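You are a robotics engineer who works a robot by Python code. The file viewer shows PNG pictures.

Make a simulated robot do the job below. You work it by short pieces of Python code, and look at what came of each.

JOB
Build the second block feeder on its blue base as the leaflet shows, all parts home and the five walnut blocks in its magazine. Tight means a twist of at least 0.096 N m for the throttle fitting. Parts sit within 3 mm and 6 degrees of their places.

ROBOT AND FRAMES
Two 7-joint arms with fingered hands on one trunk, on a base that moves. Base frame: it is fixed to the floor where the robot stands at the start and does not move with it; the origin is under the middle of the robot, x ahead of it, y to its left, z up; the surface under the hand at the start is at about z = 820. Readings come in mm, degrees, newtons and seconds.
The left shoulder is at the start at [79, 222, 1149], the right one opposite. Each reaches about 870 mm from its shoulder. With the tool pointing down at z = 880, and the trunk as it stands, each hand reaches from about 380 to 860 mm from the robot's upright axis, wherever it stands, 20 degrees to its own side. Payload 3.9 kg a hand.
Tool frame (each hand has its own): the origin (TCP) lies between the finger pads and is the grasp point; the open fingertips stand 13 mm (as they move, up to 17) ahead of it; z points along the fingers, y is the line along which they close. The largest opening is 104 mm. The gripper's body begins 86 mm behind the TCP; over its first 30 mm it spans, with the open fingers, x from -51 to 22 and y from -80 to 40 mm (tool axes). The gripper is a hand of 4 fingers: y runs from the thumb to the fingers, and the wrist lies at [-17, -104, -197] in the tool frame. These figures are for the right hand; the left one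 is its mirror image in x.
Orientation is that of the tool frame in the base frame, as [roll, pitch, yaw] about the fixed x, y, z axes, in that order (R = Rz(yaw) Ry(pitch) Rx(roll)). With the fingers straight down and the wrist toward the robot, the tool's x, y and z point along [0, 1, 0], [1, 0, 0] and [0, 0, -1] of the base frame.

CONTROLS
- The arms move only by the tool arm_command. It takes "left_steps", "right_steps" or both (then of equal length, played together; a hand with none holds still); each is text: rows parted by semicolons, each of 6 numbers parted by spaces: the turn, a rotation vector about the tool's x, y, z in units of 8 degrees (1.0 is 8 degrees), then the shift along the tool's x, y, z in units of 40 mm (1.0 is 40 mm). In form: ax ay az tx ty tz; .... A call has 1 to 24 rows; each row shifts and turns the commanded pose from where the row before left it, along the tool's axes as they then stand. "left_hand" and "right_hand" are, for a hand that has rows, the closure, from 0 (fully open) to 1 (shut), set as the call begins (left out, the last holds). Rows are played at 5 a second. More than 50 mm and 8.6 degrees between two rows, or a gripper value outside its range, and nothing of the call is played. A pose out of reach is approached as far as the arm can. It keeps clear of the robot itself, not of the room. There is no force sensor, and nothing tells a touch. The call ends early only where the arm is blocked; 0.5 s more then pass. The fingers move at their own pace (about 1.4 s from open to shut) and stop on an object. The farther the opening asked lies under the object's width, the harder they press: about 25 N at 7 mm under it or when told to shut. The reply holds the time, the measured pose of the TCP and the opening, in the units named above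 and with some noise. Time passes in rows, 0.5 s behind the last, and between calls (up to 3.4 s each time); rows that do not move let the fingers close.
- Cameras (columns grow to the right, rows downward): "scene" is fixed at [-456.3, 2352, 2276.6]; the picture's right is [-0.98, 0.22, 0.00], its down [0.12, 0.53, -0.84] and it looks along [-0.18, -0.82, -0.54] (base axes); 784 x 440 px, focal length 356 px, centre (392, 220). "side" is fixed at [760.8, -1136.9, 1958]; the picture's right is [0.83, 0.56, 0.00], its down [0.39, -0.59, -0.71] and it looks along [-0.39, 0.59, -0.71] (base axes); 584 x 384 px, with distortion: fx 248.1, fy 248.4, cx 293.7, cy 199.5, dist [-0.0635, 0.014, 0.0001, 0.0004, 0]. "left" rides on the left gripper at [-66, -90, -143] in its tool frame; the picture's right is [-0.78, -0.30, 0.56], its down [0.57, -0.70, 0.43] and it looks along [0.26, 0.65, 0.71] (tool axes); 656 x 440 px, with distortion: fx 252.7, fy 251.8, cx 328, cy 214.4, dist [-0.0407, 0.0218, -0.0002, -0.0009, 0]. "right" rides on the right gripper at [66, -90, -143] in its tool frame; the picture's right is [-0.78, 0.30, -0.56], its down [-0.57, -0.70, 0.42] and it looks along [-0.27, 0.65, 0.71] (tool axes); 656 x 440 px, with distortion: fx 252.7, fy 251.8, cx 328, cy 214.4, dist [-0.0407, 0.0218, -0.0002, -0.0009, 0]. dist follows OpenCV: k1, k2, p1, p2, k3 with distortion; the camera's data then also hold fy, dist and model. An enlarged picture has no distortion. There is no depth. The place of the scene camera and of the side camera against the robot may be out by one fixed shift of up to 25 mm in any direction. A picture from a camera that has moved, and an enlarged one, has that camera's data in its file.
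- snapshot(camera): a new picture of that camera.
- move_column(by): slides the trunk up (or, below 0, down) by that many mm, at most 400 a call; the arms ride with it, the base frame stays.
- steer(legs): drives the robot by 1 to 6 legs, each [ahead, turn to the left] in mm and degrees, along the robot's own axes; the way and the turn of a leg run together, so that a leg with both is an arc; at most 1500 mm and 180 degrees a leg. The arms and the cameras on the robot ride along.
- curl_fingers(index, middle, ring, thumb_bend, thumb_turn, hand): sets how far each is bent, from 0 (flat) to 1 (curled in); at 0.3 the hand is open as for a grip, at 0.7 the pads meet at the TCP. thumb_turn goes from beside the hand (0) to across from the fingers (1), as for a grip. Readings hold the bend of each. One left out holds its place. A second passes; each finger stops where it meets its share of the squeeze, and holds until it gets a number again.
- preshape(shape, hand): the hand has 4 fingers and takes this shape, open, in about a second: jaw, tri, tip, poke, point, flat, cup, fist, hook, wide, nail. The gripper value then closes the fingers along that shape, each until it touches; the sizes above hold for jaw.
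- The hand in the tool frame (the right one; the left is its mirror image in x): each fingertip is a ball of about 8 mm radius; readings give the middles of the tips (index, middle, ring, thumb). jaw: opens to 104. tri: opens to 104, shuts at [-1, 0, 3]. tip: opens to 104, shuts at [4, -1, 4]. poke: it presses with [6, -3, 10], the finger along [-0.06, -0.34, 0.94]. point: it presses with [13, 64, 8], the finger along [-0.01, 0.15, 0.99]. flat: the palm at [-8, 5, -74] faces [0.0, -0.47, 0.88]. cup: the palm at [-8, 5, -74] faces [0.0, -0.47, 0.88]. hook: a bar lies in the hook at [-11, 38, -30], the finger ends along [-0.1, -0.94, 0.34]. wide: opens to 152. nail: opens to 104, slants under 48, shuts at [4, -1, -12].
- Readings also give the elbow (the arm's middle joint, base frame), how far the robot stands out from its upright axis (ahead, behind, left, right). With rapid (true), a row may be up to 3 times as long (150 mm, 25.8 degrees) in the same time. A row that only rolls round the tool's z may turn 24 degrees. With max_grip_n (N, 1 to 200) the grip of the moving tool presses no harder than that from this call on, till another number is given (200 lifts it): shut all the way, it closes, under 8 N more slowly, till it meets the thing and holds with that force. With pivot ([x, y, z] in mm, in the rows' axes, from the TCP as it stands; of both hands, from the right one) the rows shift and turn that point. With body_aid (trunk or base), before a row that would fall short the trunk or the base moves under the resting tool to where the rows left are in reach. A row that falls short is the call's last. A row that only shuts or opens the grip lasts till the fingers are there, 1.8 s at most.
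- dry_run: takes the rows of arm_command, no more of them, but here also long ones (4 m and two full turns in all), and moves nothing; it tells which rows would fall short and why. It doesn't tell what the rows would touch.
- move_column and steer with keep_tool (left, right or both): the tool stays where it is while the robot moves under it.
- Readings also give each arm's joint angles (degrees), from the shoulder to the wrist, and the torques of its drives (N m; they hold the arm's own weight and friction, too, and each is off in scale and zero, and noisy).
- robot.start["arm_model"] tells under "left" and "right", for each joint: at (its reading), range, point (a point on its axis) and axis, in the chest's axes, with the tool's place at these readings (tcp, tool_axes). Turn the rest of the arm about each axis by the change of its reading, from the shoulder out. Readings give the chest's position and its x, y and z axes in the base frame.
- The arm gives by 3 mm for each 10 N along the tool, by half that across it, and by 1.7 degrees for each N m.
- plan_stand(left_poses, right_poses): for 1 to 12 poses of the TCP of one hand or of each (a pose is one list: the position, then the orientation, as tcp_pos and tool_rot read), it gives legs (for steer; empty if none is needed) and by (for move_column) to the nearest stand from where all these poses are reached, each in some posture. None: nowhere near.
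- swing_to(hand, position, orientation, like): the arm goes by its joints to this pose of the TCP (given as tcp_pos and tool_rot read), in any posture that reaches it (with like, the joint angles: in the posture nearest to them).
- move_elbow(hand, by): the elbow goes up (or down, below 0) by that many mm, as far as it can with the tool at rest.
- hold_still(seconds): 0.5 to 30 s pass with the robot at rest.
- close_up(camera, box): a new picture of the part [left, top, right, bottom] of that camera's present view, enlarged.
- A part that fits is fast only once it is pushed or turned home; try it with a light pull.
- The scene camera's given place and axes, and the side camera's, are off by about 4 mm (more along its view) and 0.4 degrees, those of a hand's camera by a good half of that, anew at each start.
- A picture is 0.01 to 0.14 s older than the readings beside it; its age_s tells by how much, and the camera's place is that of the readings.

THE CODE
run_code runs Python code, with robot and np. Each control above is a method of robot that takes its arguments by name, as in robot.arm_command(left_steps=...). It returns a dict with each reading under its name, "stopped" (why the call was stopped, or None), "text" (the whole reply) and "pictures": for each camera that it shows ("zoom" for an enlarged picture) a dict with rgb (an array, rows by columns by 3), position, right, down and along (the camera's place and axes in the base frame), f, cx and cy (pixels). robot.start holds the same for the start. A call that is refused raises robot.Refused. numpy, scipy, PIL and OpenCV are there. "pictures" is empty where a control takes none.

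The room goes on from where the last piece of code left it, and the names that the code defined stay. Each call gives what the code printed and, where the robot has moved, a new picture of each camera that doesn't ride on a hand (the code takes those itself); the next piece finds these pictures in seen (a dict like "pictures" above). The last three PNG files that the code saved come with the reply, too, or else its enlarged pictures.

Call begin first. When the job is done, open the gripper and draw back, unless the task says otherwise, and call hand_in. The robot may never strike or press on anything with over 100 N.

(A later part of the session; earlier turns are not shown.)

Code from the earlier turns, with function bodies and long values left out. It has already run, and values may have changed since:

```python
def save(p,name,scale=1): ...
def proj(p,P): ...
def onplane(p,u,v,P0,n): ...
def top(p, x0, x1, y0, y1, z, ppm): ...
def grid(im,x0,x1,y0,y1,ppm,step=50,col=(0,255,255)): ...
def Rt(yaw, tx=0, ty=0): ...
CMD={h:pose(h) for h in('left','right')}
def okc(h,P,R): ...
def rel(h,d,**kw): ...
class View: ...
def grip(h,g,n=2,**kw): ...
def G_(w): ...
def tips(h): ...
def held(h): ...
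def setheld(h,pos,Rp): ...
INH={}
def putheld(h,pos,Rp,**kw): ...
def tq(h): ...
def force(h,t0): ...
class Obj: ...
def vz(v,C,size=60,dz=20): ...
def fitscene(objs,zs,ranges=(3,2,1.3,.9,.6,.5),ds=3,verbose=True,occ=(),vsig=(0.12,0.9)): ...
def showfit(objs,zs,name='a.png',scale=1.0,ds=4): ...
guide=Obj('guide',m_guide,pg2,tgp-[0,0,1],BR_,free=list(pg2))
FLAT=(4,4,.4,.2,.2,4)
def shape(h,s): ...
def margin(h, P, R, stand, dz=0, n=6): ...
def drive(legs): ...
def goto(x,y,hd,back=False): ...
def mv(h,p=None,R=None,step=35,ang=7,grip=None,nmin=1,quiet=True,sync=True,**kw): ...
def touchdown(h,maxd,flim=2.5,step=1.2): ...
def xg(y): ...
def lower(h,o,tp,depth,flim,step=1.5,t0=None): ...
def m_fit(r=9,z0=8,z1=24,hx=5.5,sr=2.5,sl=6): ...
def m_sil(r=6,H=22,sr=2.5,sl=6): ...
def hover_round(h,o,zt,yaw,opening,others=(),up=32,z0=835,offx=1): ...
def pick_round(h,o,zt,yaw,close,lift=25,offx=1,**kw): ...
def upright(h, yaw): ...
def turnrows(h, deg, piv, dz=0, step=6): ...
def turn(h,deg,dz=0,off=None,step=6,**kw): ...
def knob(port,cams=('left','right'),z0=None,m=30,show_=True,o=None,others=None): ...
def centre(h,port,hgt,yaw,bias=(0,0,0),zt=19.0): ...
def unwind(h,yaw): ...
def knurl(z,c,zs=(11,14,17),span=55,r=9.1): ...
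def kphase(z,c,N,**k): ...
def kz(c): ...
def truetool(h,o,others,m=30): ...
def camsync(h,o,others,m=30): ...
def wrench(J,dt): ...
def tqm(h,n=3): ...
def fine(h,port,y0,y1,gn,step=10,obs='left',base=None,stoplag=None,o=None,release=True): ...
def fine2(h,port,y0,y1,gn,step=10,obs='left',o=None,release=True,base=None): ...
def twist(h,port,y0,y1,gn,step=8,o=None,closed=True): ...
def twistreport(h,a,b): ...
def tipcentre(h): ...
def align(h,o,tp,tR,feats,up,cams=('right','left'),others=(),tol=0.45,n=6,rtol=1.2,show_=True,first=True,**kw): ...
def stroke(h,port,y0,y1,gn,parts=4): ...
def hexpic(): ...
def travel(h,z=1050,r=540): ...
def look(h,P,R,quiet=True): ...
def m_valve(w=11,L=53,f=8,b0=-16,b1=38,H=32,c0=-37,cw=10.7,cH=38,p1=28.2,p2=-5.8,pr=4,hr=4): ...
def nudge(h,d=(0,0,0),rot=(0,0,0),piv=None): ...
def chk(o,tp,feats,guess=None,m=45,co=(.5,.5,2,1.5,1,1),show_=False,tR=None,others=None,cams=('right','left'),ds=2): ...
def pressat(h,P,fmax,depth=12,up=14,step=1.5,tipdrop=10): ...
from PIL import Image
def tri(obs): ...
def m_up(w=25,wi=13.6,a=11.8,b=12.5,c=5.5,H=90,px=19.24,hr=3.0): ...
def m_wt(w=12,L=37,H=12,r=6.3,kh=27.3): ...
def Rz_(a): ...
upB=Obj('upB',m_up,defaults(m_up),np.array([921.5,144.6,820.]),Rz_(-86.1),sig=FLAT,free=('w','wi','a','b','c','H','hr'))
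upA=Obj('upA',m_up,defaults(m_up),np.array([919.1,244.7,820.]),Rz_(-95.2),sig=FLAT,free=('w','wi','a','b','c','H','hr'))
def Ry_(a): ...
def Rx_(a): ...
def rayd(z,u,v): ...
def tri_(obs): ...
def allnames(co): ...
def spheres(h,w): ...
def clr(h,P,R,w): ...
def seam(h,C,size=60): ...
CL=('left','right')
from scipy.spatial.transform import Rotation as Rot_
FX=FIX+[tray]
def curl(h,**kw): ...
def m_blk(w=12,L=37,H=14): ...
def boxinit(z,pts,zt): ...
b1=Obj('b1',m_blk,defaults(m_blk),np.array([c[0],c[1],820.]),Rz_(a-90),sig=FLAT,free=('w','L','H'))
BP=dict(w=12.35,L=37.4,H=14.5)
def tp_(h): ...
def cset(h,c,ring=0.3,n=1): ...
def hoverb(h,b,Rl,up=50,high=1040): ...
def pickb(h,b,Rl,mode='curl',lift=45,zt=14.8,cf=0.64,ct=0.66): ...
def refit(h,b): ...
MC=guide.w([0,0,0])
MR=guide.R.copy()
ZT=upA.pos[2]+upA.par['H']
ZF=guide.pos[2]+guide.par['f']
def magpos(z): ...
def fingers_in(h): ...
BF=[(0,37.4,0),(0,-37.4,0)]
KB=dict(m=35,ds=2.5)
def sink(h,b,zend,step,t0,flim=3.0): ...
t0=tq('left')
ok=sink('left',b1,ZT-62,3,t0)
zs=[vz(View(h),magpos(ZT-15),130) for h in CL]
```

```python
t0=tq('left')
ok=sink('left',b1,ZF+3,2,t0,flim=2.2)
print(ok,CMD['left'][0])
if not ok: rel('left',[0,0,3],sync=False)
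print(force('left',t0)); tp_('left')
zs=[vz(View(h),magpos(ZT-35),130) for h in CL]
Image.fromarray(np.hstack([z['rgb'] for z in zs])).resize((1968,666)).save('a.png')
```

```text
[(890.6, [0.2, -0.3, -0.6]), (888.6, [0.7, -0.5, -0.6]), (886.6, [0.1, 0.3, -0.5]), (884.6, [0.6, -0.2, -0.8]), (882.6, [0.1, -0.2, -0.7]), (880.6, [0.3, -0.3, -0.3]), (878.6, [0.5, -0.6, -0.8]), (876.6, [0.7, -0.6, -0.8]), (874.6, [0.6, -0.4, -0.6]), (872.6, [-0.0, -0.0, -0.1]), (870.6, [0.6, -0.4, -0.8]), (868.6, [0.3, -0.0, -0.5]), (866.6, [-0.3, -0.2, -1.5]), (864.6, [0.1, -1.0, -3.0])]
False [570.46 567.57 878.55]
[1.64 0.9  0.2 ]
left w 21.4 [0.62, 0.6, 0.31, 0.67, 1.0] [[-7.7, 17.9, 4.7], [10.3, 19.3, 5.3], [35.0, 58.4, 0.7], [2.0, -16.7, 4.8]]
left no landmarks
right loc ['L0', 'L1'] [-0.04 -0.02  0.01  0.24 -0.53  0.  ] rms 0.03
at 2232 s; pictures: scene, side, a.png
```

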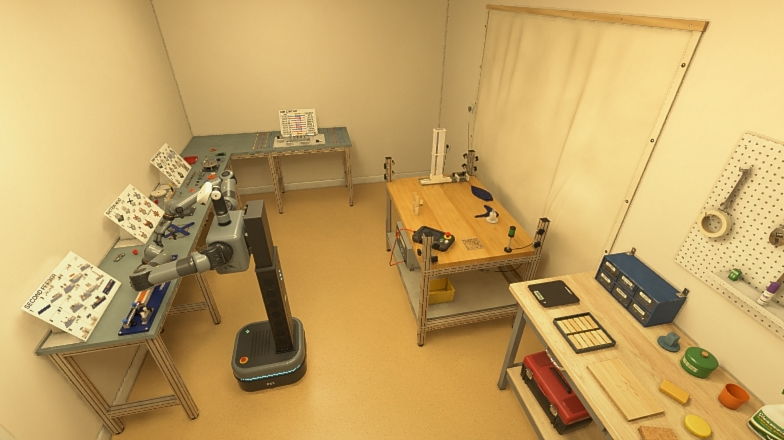

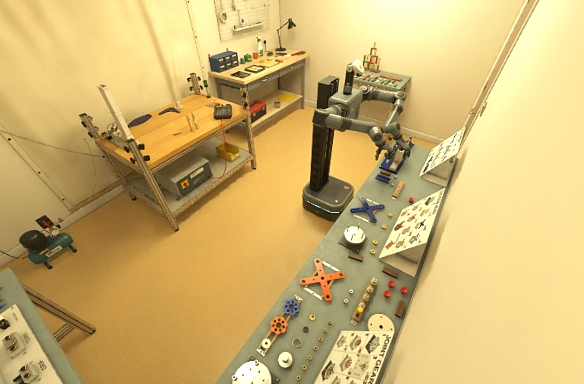

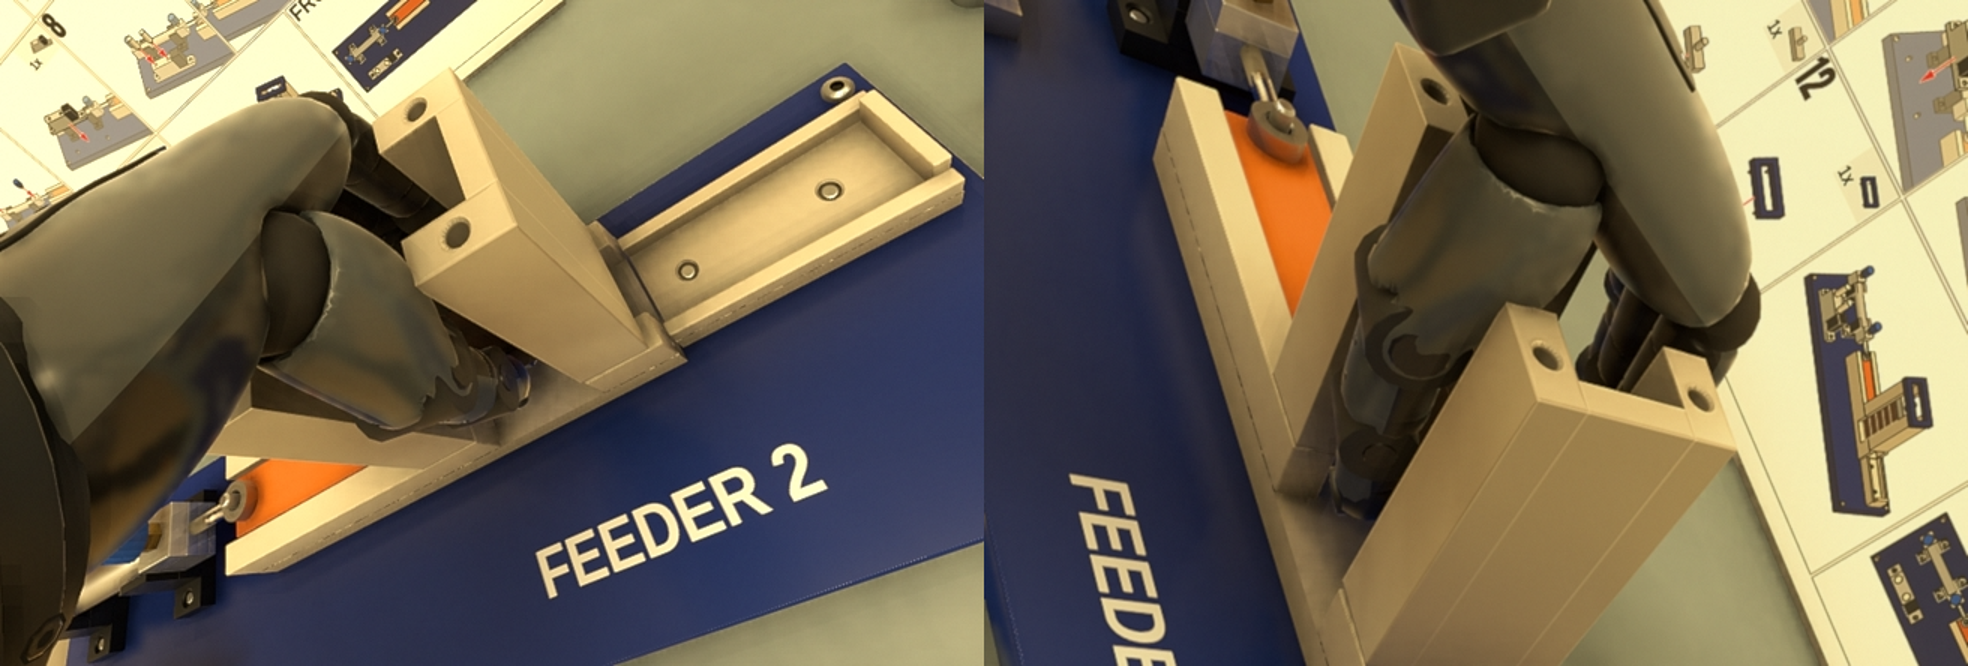

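```python
grip('left',G_(62),3); tips('left')
t0=tq('left')
for i in range(5):
    rel('left',[0,0,20],step=10,sync=False); F=force('left',t0); print(F)
    assert np.linalg.norm(F)<7
rel('left',[0,0,25])
def magview():
    zs=[vz(View(h),magpos(ZF+40),120) for h in CL]; return zs
zs=magview()
b1.pos=magpos(ZF); b1.R=MR.copy(); b1.sig=(1,1,1,1,1,1)
fitscene([b1]+FX,zs,verbose=False); print(b1.pos-magpos(ZF)); showfit([b1]+FX,zs,'a.png',scale=1.3)
```

```text
left w 64.6 [[-10.5, 37.9, 4.1], [10.7, 39.1, 2.8], [35.5, 59.9, -0.4], [-0.2, -40.6, 3.2]] tq [16.35, 3.48, 8.34, -0.02, -1.39, -0.06, 0.21]
[-0.47  0.46  0.73]
[-0.65  0.02  0.87]
[ 1.2  -0.07 -0.65]
[0.5  0.28 0.7 ]
[ 1.5  -0.19 -0.53]
left loc ['L0', 'L1'] [-0.01  0.01  0.03 -0.08 -0.24  0.69] rms 0.04
right loc ['L0', 'L1'] [ 0.02  0.02 -0.02 -0.25 -0.24  0.1 ] rms 0.03
[-0.5   0.81  0.71]
at 2239 s; pictures: scene, side, a.png
```

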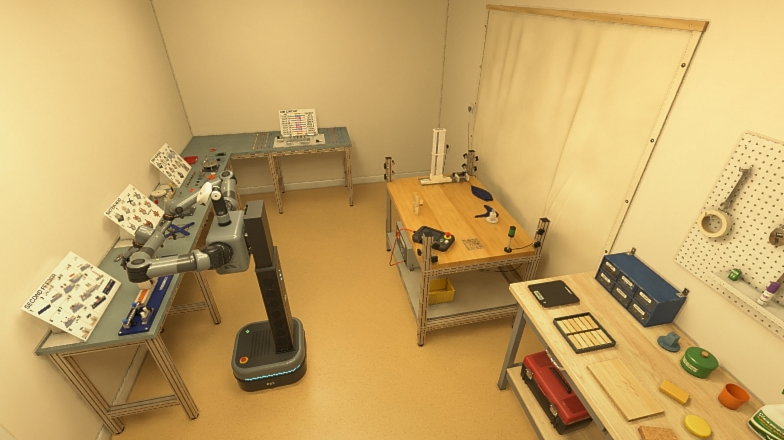

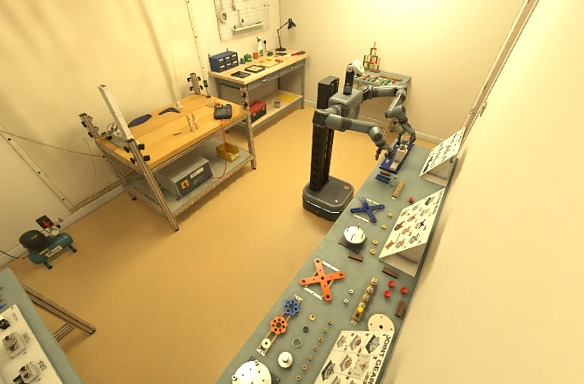

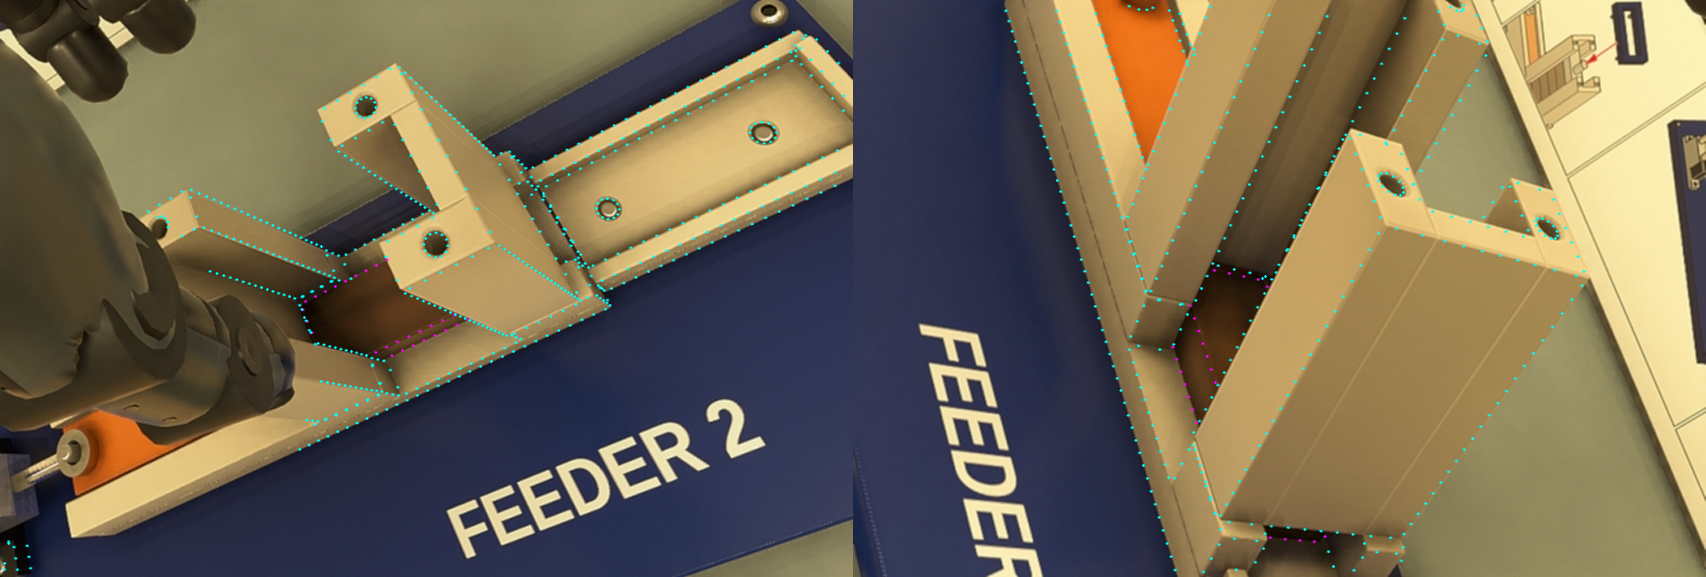

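```python
b1.fixed=True
rel('left',[0,0,40]); travel('left',z=1060); rel('right',[0,0,70]); travel('right',z=1060)
goto(0,-330,0)
drive([[110,0]])
RV=[]
for P,R in (([700,-480,1000],Rt(90)),([780,-560,980],Rt(110))):
    c=clr('right',P,R,68); ok=okc('right',P,R); print(ok,c)
    if ok and min(x[0] for x in c.values())>25:
        mv('right',P,R); robot.hold_still(seconds=0.5)
        RV.append(robot.snapshot(camera='right')['pictures']['right'])
im=np.hstack([z['rgb'] for z in RV]); Image.fromarray(im).resize((im.shape[1]*3//2,im.shape[0]*3//2),Image.LANCZOS).save('a.png')
Image.fromarray(np.asarray(grid(top(RV[0],560,961,-640,-280,828,3),560,961,-640,-280,3))).save('b.png') if 0 else None
```

```text
stand [ 20.2 601.  -91.2] chest [21.7, 600.3, 1145.5] -91.25
stand [   0.6 -330.3  -91. ] chest [2.2, -331.6, 1144.1] -90.92
stand [   2.2 -333.8    0.3] chest [2.5, -333.7, 1144.7] 0.44
stand [ 113.3 -339.2    0.3] chest [114.0, -333.0, 1143.6] 0.38
True {'wall': (187, 7), 'S': (156, 5), 'L': (905, 24), 'bench': (165, 3)}
True {'wall': (106, 8), 'S': (185, 7), 'L': (989, 7), 'bench': (145, 3)}
at 2264 s; pictures: scene, side, a.png
```

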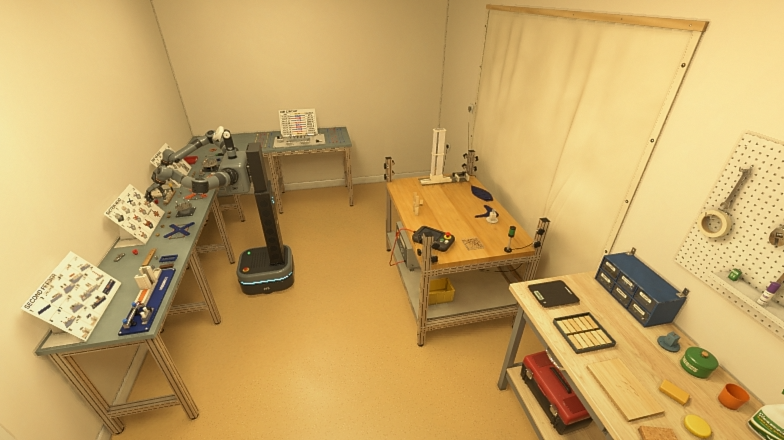

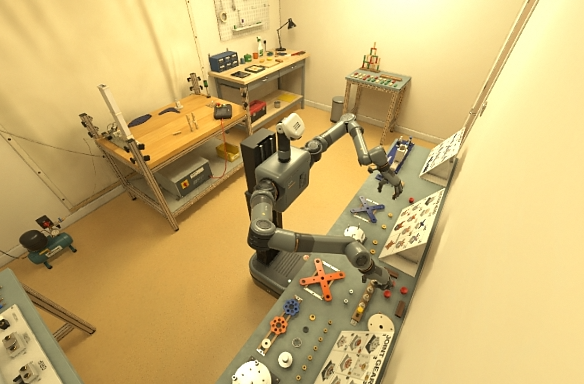

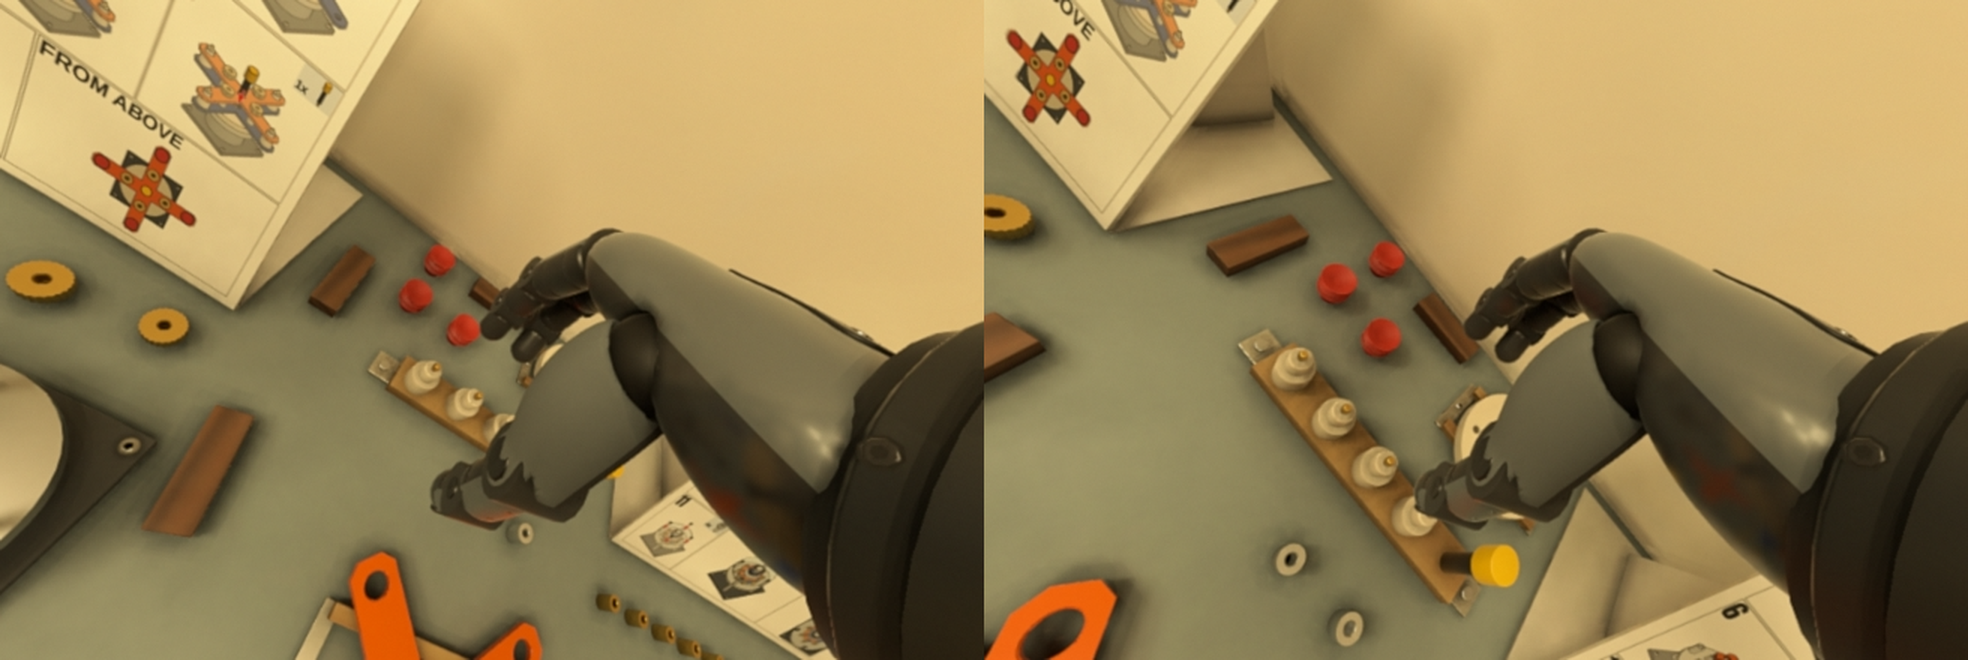

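```python
def t2(a,b): 
    P,e=tri_([(RV[0],a[0]/1.5,a[1]/1.5),(RV[1],(b[0]-984)/1.5,b[1]/1.5)]); return P.round(1),e
print('leaf corner',t2((233,308),(1109,230)),'base corner',t2((362,196),(1332,180)))
print('cups',t2((439,259),(1387,258)),t2((416,294),(1337,282)),t2((463,329),(1382,337)))
print('nozzle',t2((436,367),(1303,356)),t2((477,394),(1346,409)))
print('blk4',t2((356,246),(1292,215)),t2((375,257),(1308,237)),t2((331,310),(1228,268)),t2((309,297),(1206,246)))
print('leaf edge up',onplane if 0 else '')
ims=[top(RV[i],560,961,-640,-280,832,2.4) for i in (0,1)]
ims=[np.asarray(grid(im,560,961,-640,-280,2.4)) for im in ims]
Image.fromarray(np.hstack(ims)).save('a.png')
```

```text
leaf corner (array([ 743.7, -329.2,  826.7]), [0.33, 0.33]) base corner (array([ 931.3, -332.7,  826.5]), [0.12, 0.12])
cups (array([ 906.6, -439.1,  845.4]), [0.31, 0.31]) (array([ 845.8, -439.2,  847.3]), [0.59, 0.59]) (array([ 847.1, -498.8,  844.8]), [0.23, 0.23])
nozzle (array([ 771.2, -483.4,  876.9]), [0.3, 0.3]) (array([ 772. , -527.5,  875.3]), [0.85, 0.85])
blk4 (array([ 855.8, -366.5,  842. ]), [0.16, 0.16]) (array([ 859.9, -386.9,  837.2]), [2.04, 2.04]) (array([ 788.5, -386.3,  830.5]), [0.15, 0.15]) (array([ 784.4, -366.1,  835. ]), [0.25, 0.25])
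leaf edge up
at 2264 s; pictures: a.png
```

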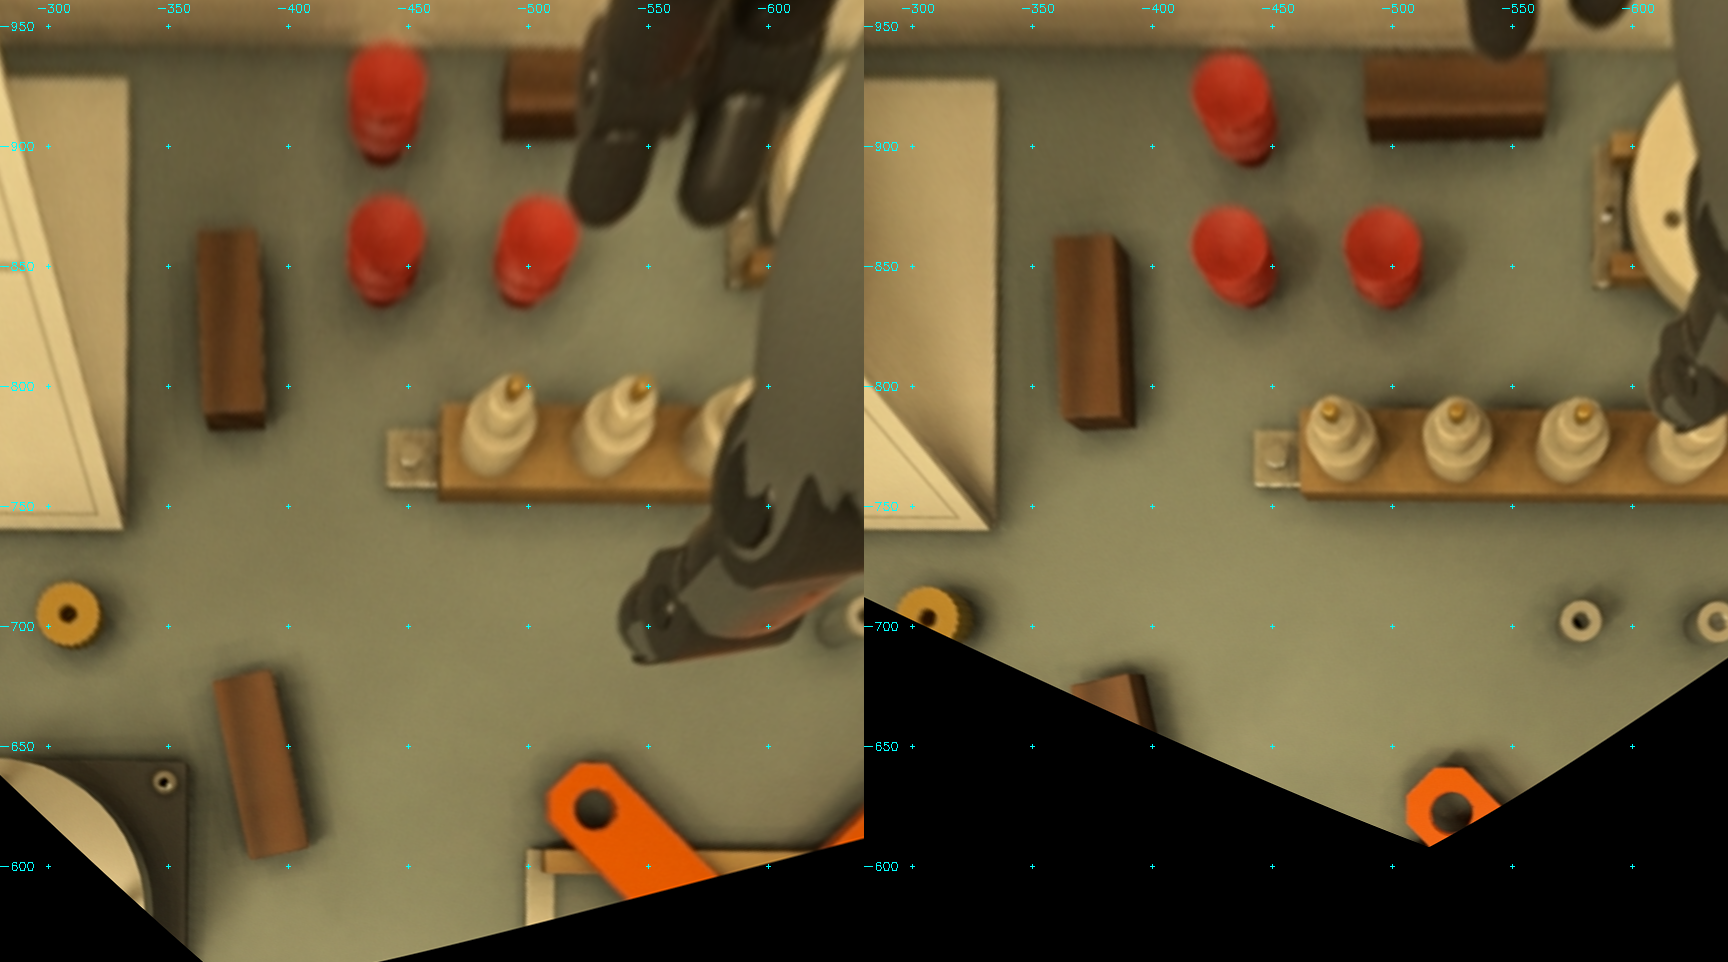

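```python
b3=Obj('b3',m_blk,dict(BP),np.array([643,-388,820.]),Rz_(-78.4),sig=FLAT)
shape('right','tri'); grip('right',G_(92),2)
hoverb('right',b3,Rt(180),up=55,high=1000)
tips('right')
save(vz(View('right'),b3.w([0,0,30]),170),'b.png',1.3)
```

```text
right no landmarks
  coarse [ 0.12  2.62 -0.02  0.01  0.01  0.54]
  b3 [ 644.05 -385.83  819.72] rpy [ -0.08  -0.   -77.96] ['102/107'] sd [0.97 0.99 0.37 0.18 0.18 0.17] 
moved [1.05 2.17 0.  ]
right w 92.2 [[11.2, 53.0, 3.9], [-10.7, 53.1, 3.9], [-29.9, -6.6, -53.9], [-0.8, -55.1, 2.8]] tq [14.98, 2.53, 9.55, -0.04, -1.42, 0.17, 0.0]
right no landmarks
at 2270 s; pictures: scene, side, a.png, b.png
```

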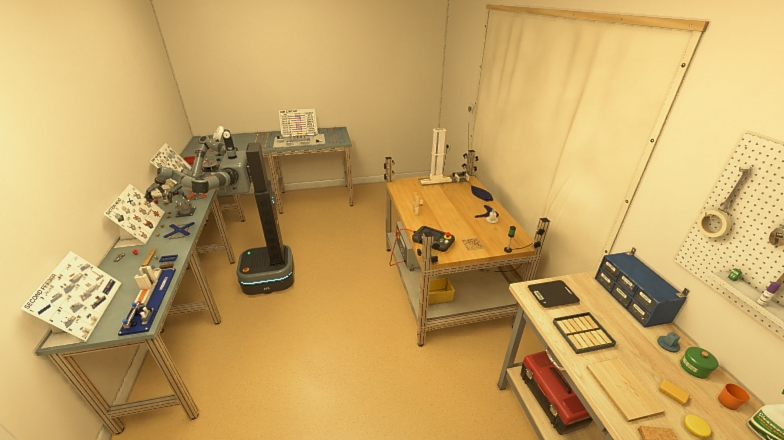

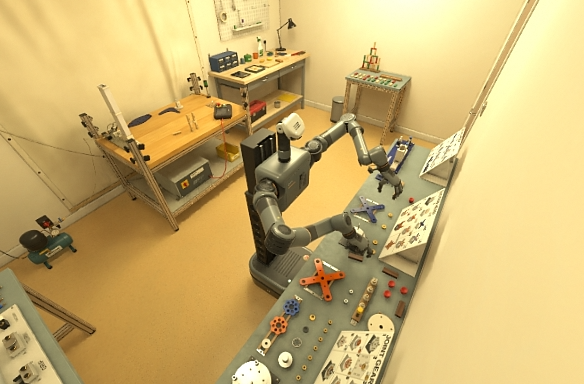

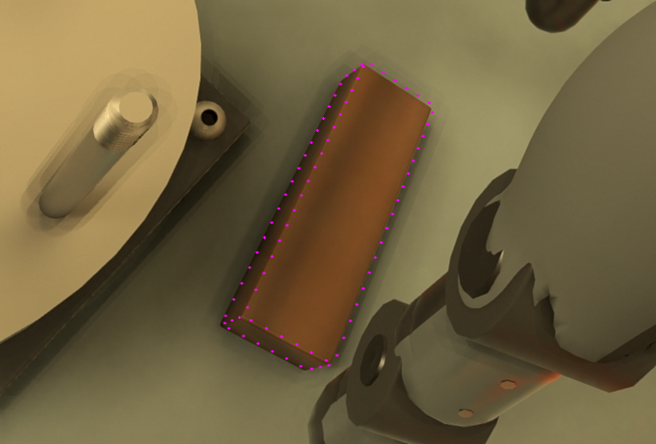

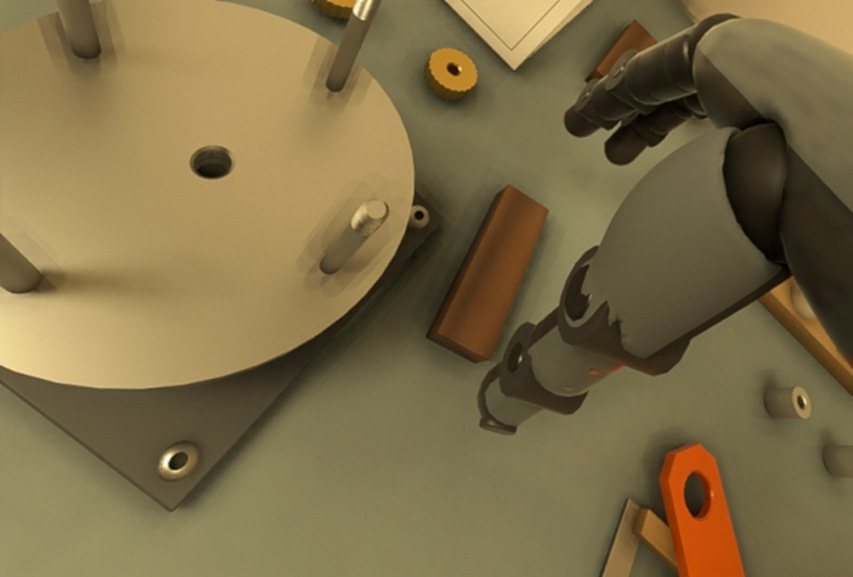

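```python
za=vz(View('right'),b3.w([0,0,30]),170)
rel('right',[0,-50,15],step=20); robot.hold_still(seconds=0.5)
zb=vz(View('right'),b3.w([0,0,30])+[-40,50,20],170)
Image.fromarray(np.hstack([za['rgb'],zb['rgb']])).resize((1968,666)).save('a.png')
```

```text
right no landmarks
right no landmarks
at 2272 s; pictures: scene, side, a.png
```

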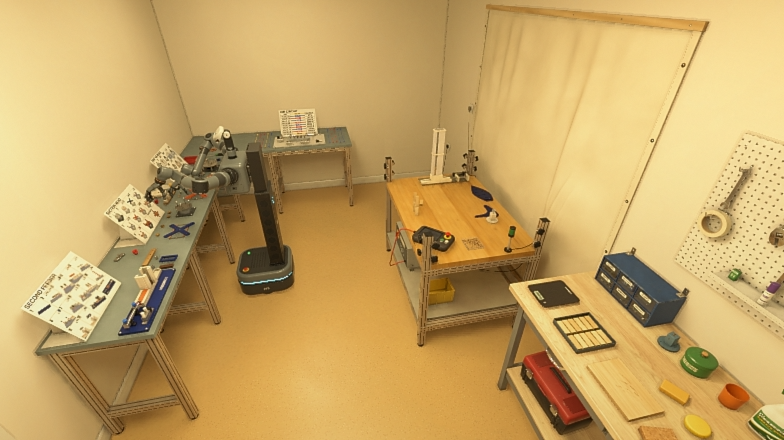

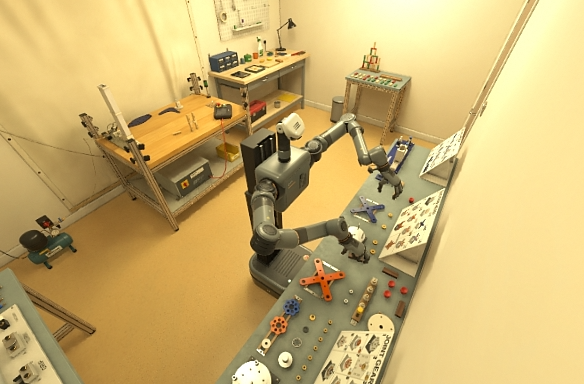

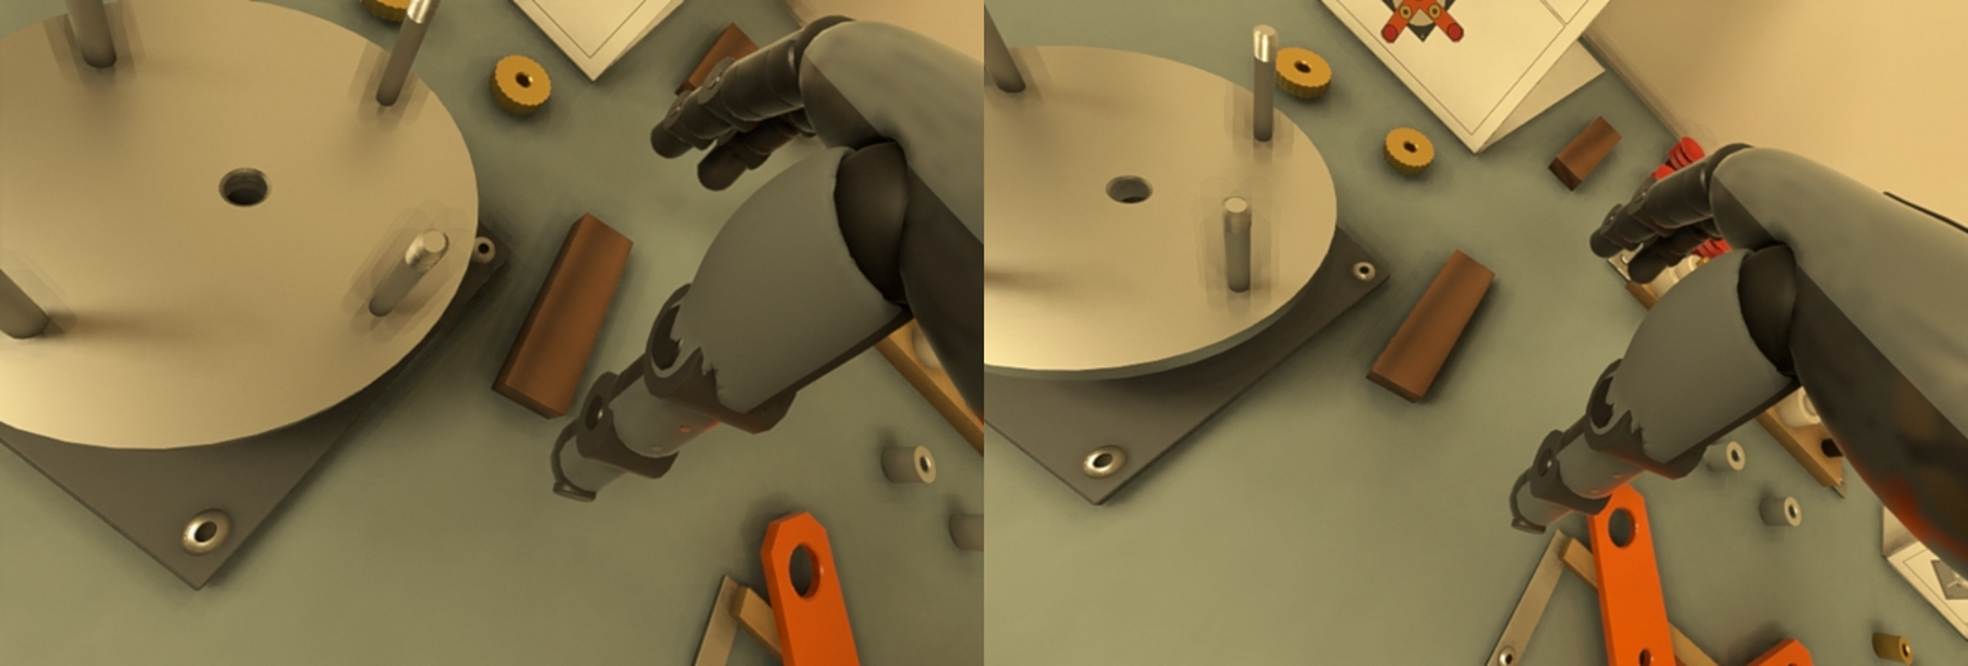

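```python
def t2(a,b,A=za,B=zb): 
    P,e=tri_([(A,a[0]/1.5,a[1]/1.5),(B,(b[0]-984)/1.5,b[1]/1.5)]); return P.round(1),e
print('stud top',t2((431,243),(1236,206)),'foot',t2((380,306),(1238,284)),'centre',t2((245,187),(1129,189)),'corner',t2((200,585),(1100,500)),t2((513,258),(1390,276)))
P=b3.w([0,0,14.8]); R=b3.R@Rt(180); print('camera at grasp',P+R@np.array([66,-90,-143]))
```

```text
stud top (array([ 586.3, -335.2,  923.7]), [0.28, 0.28]) foot (array([ 585.9, -335.7,  875.1]), [0.09, 0.09]) centre (array([ 586.2, -293.3,  874.8]), [0.09, 0.09]) corner (array([ 526.2, -353. ,  819.5]), [0.04, 0.04]) (array([ 643.2, -356.2,  827.5]), [0.73, 0.73])
camera at grasp [ 542.27 -340.06  977.8 ]
at 2272 s; pictures: none, as the robot has not moved
```

```python
S0=np.array([680,-445,820.])
def pickends(h,b,Rl,zt=14.8,lift=30,lp=(0,0,0)):
    R=b.R@Rl; P=b.w(np.array([0,0,zt])+lp)
    mv(h,P+[0,0,45],R,step=20); t0=tq(h)
    for dz in (30,18,8,3,0):
        mv(h,P+[0,0,dz],R,step=8); F=force(h,t0)
        assert np.linalg.norm(F)<4.5,(dz,F)
    grip(h,G_(79),2); grip(h,G_(67),3); tips(h)
    setheld(h,b.pos,b.R)
    rel(h,[0,0,10],step=5); rel(h,[0,0,lift-10],step=15); tips(h)
def setdown(h,b,pos,R,opening):
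    putheld(h,pos+[0,0,6],R,step=12)
    touchdown(h,9,flim=2.5)
    grip(h,G_(opening),3)
    b.pos=pos.copy(); b.R=R.copy()
    rel(h,[0,0,50],step=15)
pickends('right',b3,Rt(180))
putheld('right',S0+[0,0,30],Rz_(-85),step=20)
setdown('right',b3,S0,Rz_(-85),90)
refit('right',b3)
```

```text
Traceback (most recent call last):
  File "code196", line 17, in <module>
    pickends('right',b3,Rt(180))
    ~~~~~~~~^^^^^^^^^^^^^^^^^^^^
  File "code196", line 7, in pickends
    assert np.linalg.norm(F)<4.5,(dz,F)
           ^^^^^^^^^^^^^^^^^^^^^
AssertionError: (3, array([-3.32, -2.4 ,  3.86]))
at 2275 s; pictures: scene, side
```

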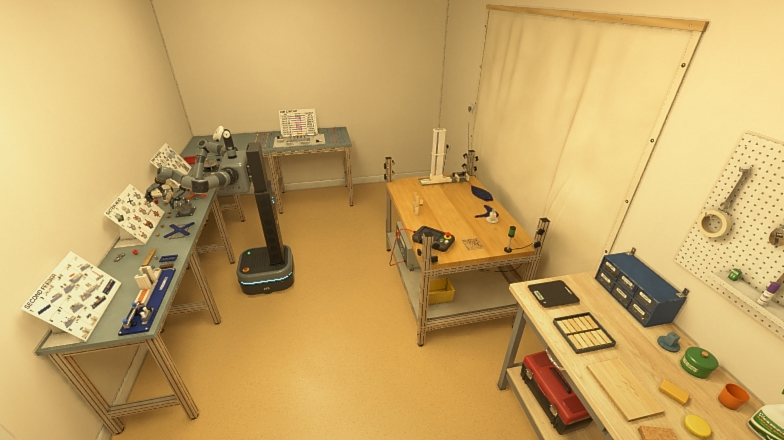

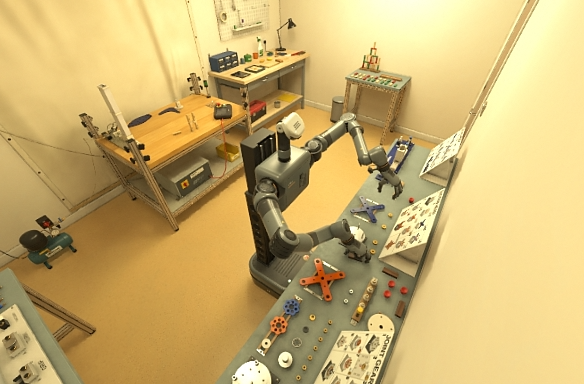

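```python
r=robot.hold_still(seconds=0.5); print(r['right_tcp_pos'],r['right_tool_rot'],CMD['right'][0],r['right_elbow'],r['right_joint angles'],r['right_joint torques'])
za=robot.snapshot(camera='right')['pictures']['right']
u,v_=proj(seen['side'],np.array([600,-380,900.]))[:2] if 0 else (355,243)
zb=robot.close_up(camera='side',box=[305,205,405,271])['pictures']['zoom']
a=Image.fromarray(za['rgb']); b=Image.fromarray(zb['rgb']).resize((666,440))
Image.fromarray(np.hstack([np.asarray(a),np.asarray(b)])).resize((1983,660)).save('a.png')
```

```text
[643.5, -386.2, 838.5] [179.9, 0.0, 101.9] [ 644.11 -385.9   837.68] [434.3, -719.1, 1184.0] [84.3, 59.4, -107.1, 123.3, 31.8, -54.1, 97.4] [16.02, 2.87, 8.98, 0.98, -1.27, -0.01, -0.01]
at 2276 s; pictures: scene, side, a.png
```

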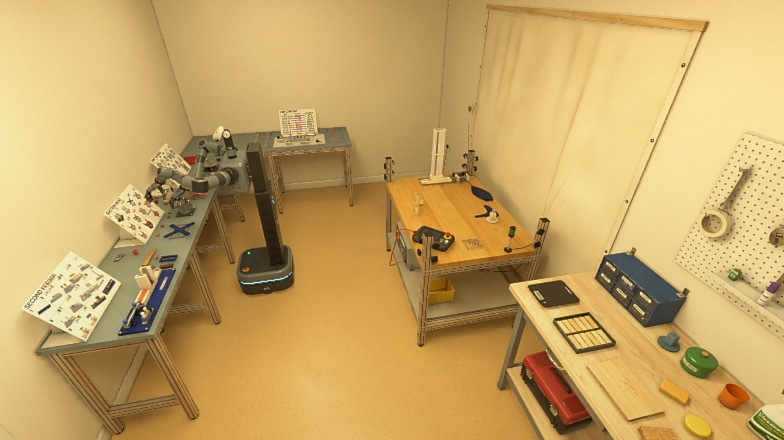

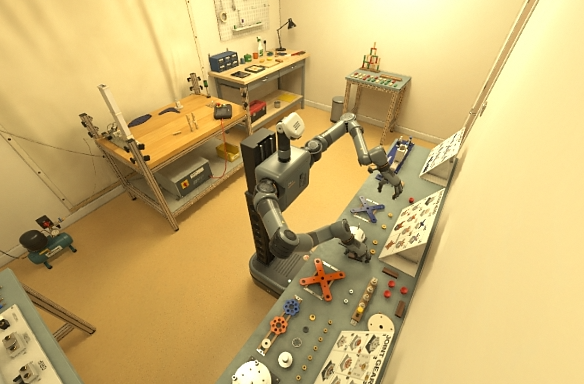

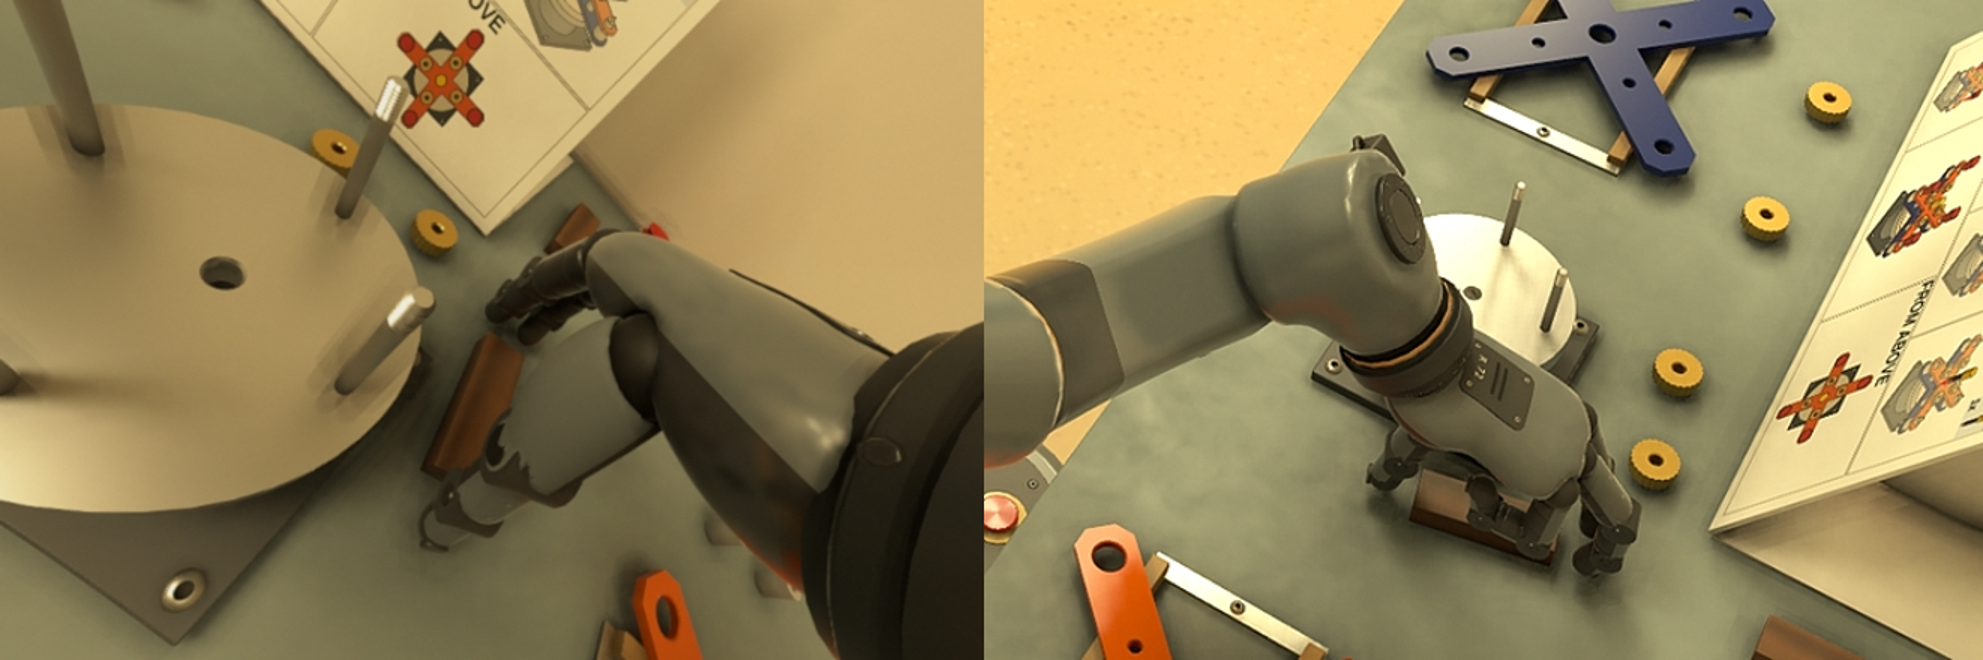

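```python
def pickends(h,b,Rl,zt=14.8,lift=30,lp=(0,0,0),dzs=(45,30,18,8,3,0)):
    R=b.R@Rl; P=b.w(np.array([0,0,zt])+lp)
    for i,dz in enumerate(dzs):
        t0=tq(h); mv(h,P+[0,0,dz],R,step=20 if i==0 else 8); F=force(h,t0)
        assert i==0 or F[2]>-4,(dz,F)
    grip(h,G_(79),2); grip(h,G_(67),3); tips(h)
    setheld(h,b.pos,b.R)
    rel(h,[0,0,10],step=5); rel(h,[0,0,lift-10],step=15); tips(h)
pickends('right',b3,Rt(180),dzs=(3,0))
putheld('right',S0+[0,0,30],Rz_(-85),step=20)
setdown('right',b3,S0,Rz_(-85),90)
refit('right',b3)
```

```text
right w 68.8 [[10.9, 42.4, 3.7], [-11.0, 43.3, 3.8], [-29.9, -5.7, -62.8], [0.2, -43.9, 2.9]] tq [15.95, 2.17, 9.07, 0.65, -1.25, 0.05, 0.01]
right w 68.7 [[10.9, 42.4, 3.7], [-11.0, 43.3, 3.8], [-29.7, -4.2, -65.0], [0.4, -44.0, 3.3]] tq [15.68, 2.19, 8.85, 0.17, -1.28, -0.09, -0.01]
z,lag,Fz [(838.4, -0.1, 0.0), (837.2, 1.2, -1.2), (836.0, 0.9, -1.8), (834.8, 0.3, -0.4), (833.6, 0.1, -3.6)]
right no landmarks
  coarse [ 1.   -1.17  0.01 -0.    0.    0.28]
refit moved [ 1.04 -1.21  0.  ]
at 2293 s; pictures: scene, side, a.png
```

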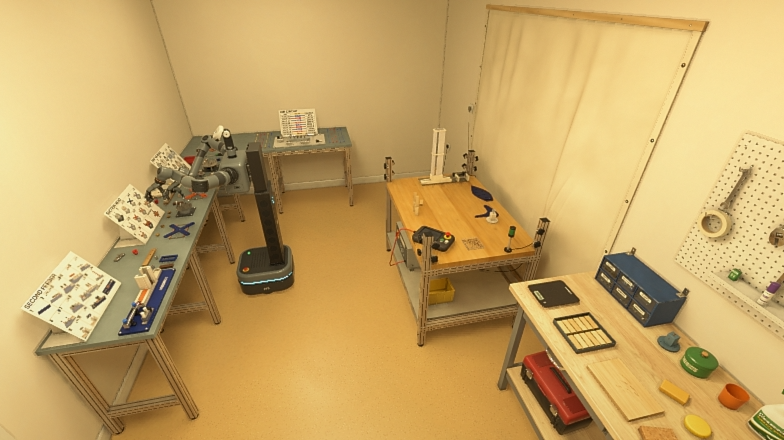

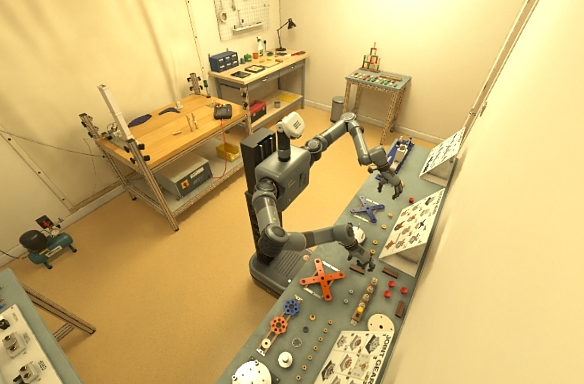

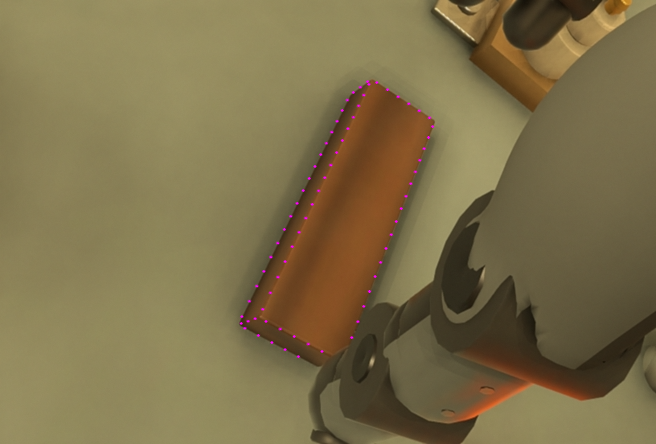

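```python
rel('right',[0,0,150]); mv('right',[600,-730,1060],Rt(70))
P=b3.w([0,0,14.8]); R=b3.R@Rt(90)
print(margin('left',P,R,(113,-336,0)),clr('left',P,R,47),clr('left',P+[0,0,200],R,47))
cset('left',0.54)
hoverb('left',b3,Rt(90),high=1040)
```

```text
(54, [80, 31, -84, 84, 101, -41, -24]) {'wall': (222, 25), 'S': (85, 16), 'L': (779, 25), 'bench': (0, 3)} {'wall': (222, 25), 'S': (180, 2), 'L': (803, 25), 'bench': (199, 3)}
left w 44.2 [0.54, 0.54, 0.31, 0.52, 1.0] [[-8.6, 29.4, 4.9], [9.9, 28.7, 4.3], [34.6, 59.9, 0.1], [-0.7, -30.0, 2.9]]
left no landmarks
  coarse [-1.54 -0.12 -0.01 -0.01 -0.01  0.23]
  b3 [ 679.73 -446.89  819.86] rpy [ -0.01   0.03 -84.61] ['73/76'] sd [0.99 1.01 0.38 0.18 0.19 0.22] 
moved [-1.3  -0.68  0.  ]
at 2304 s; pictures: scene, side, a.png
```

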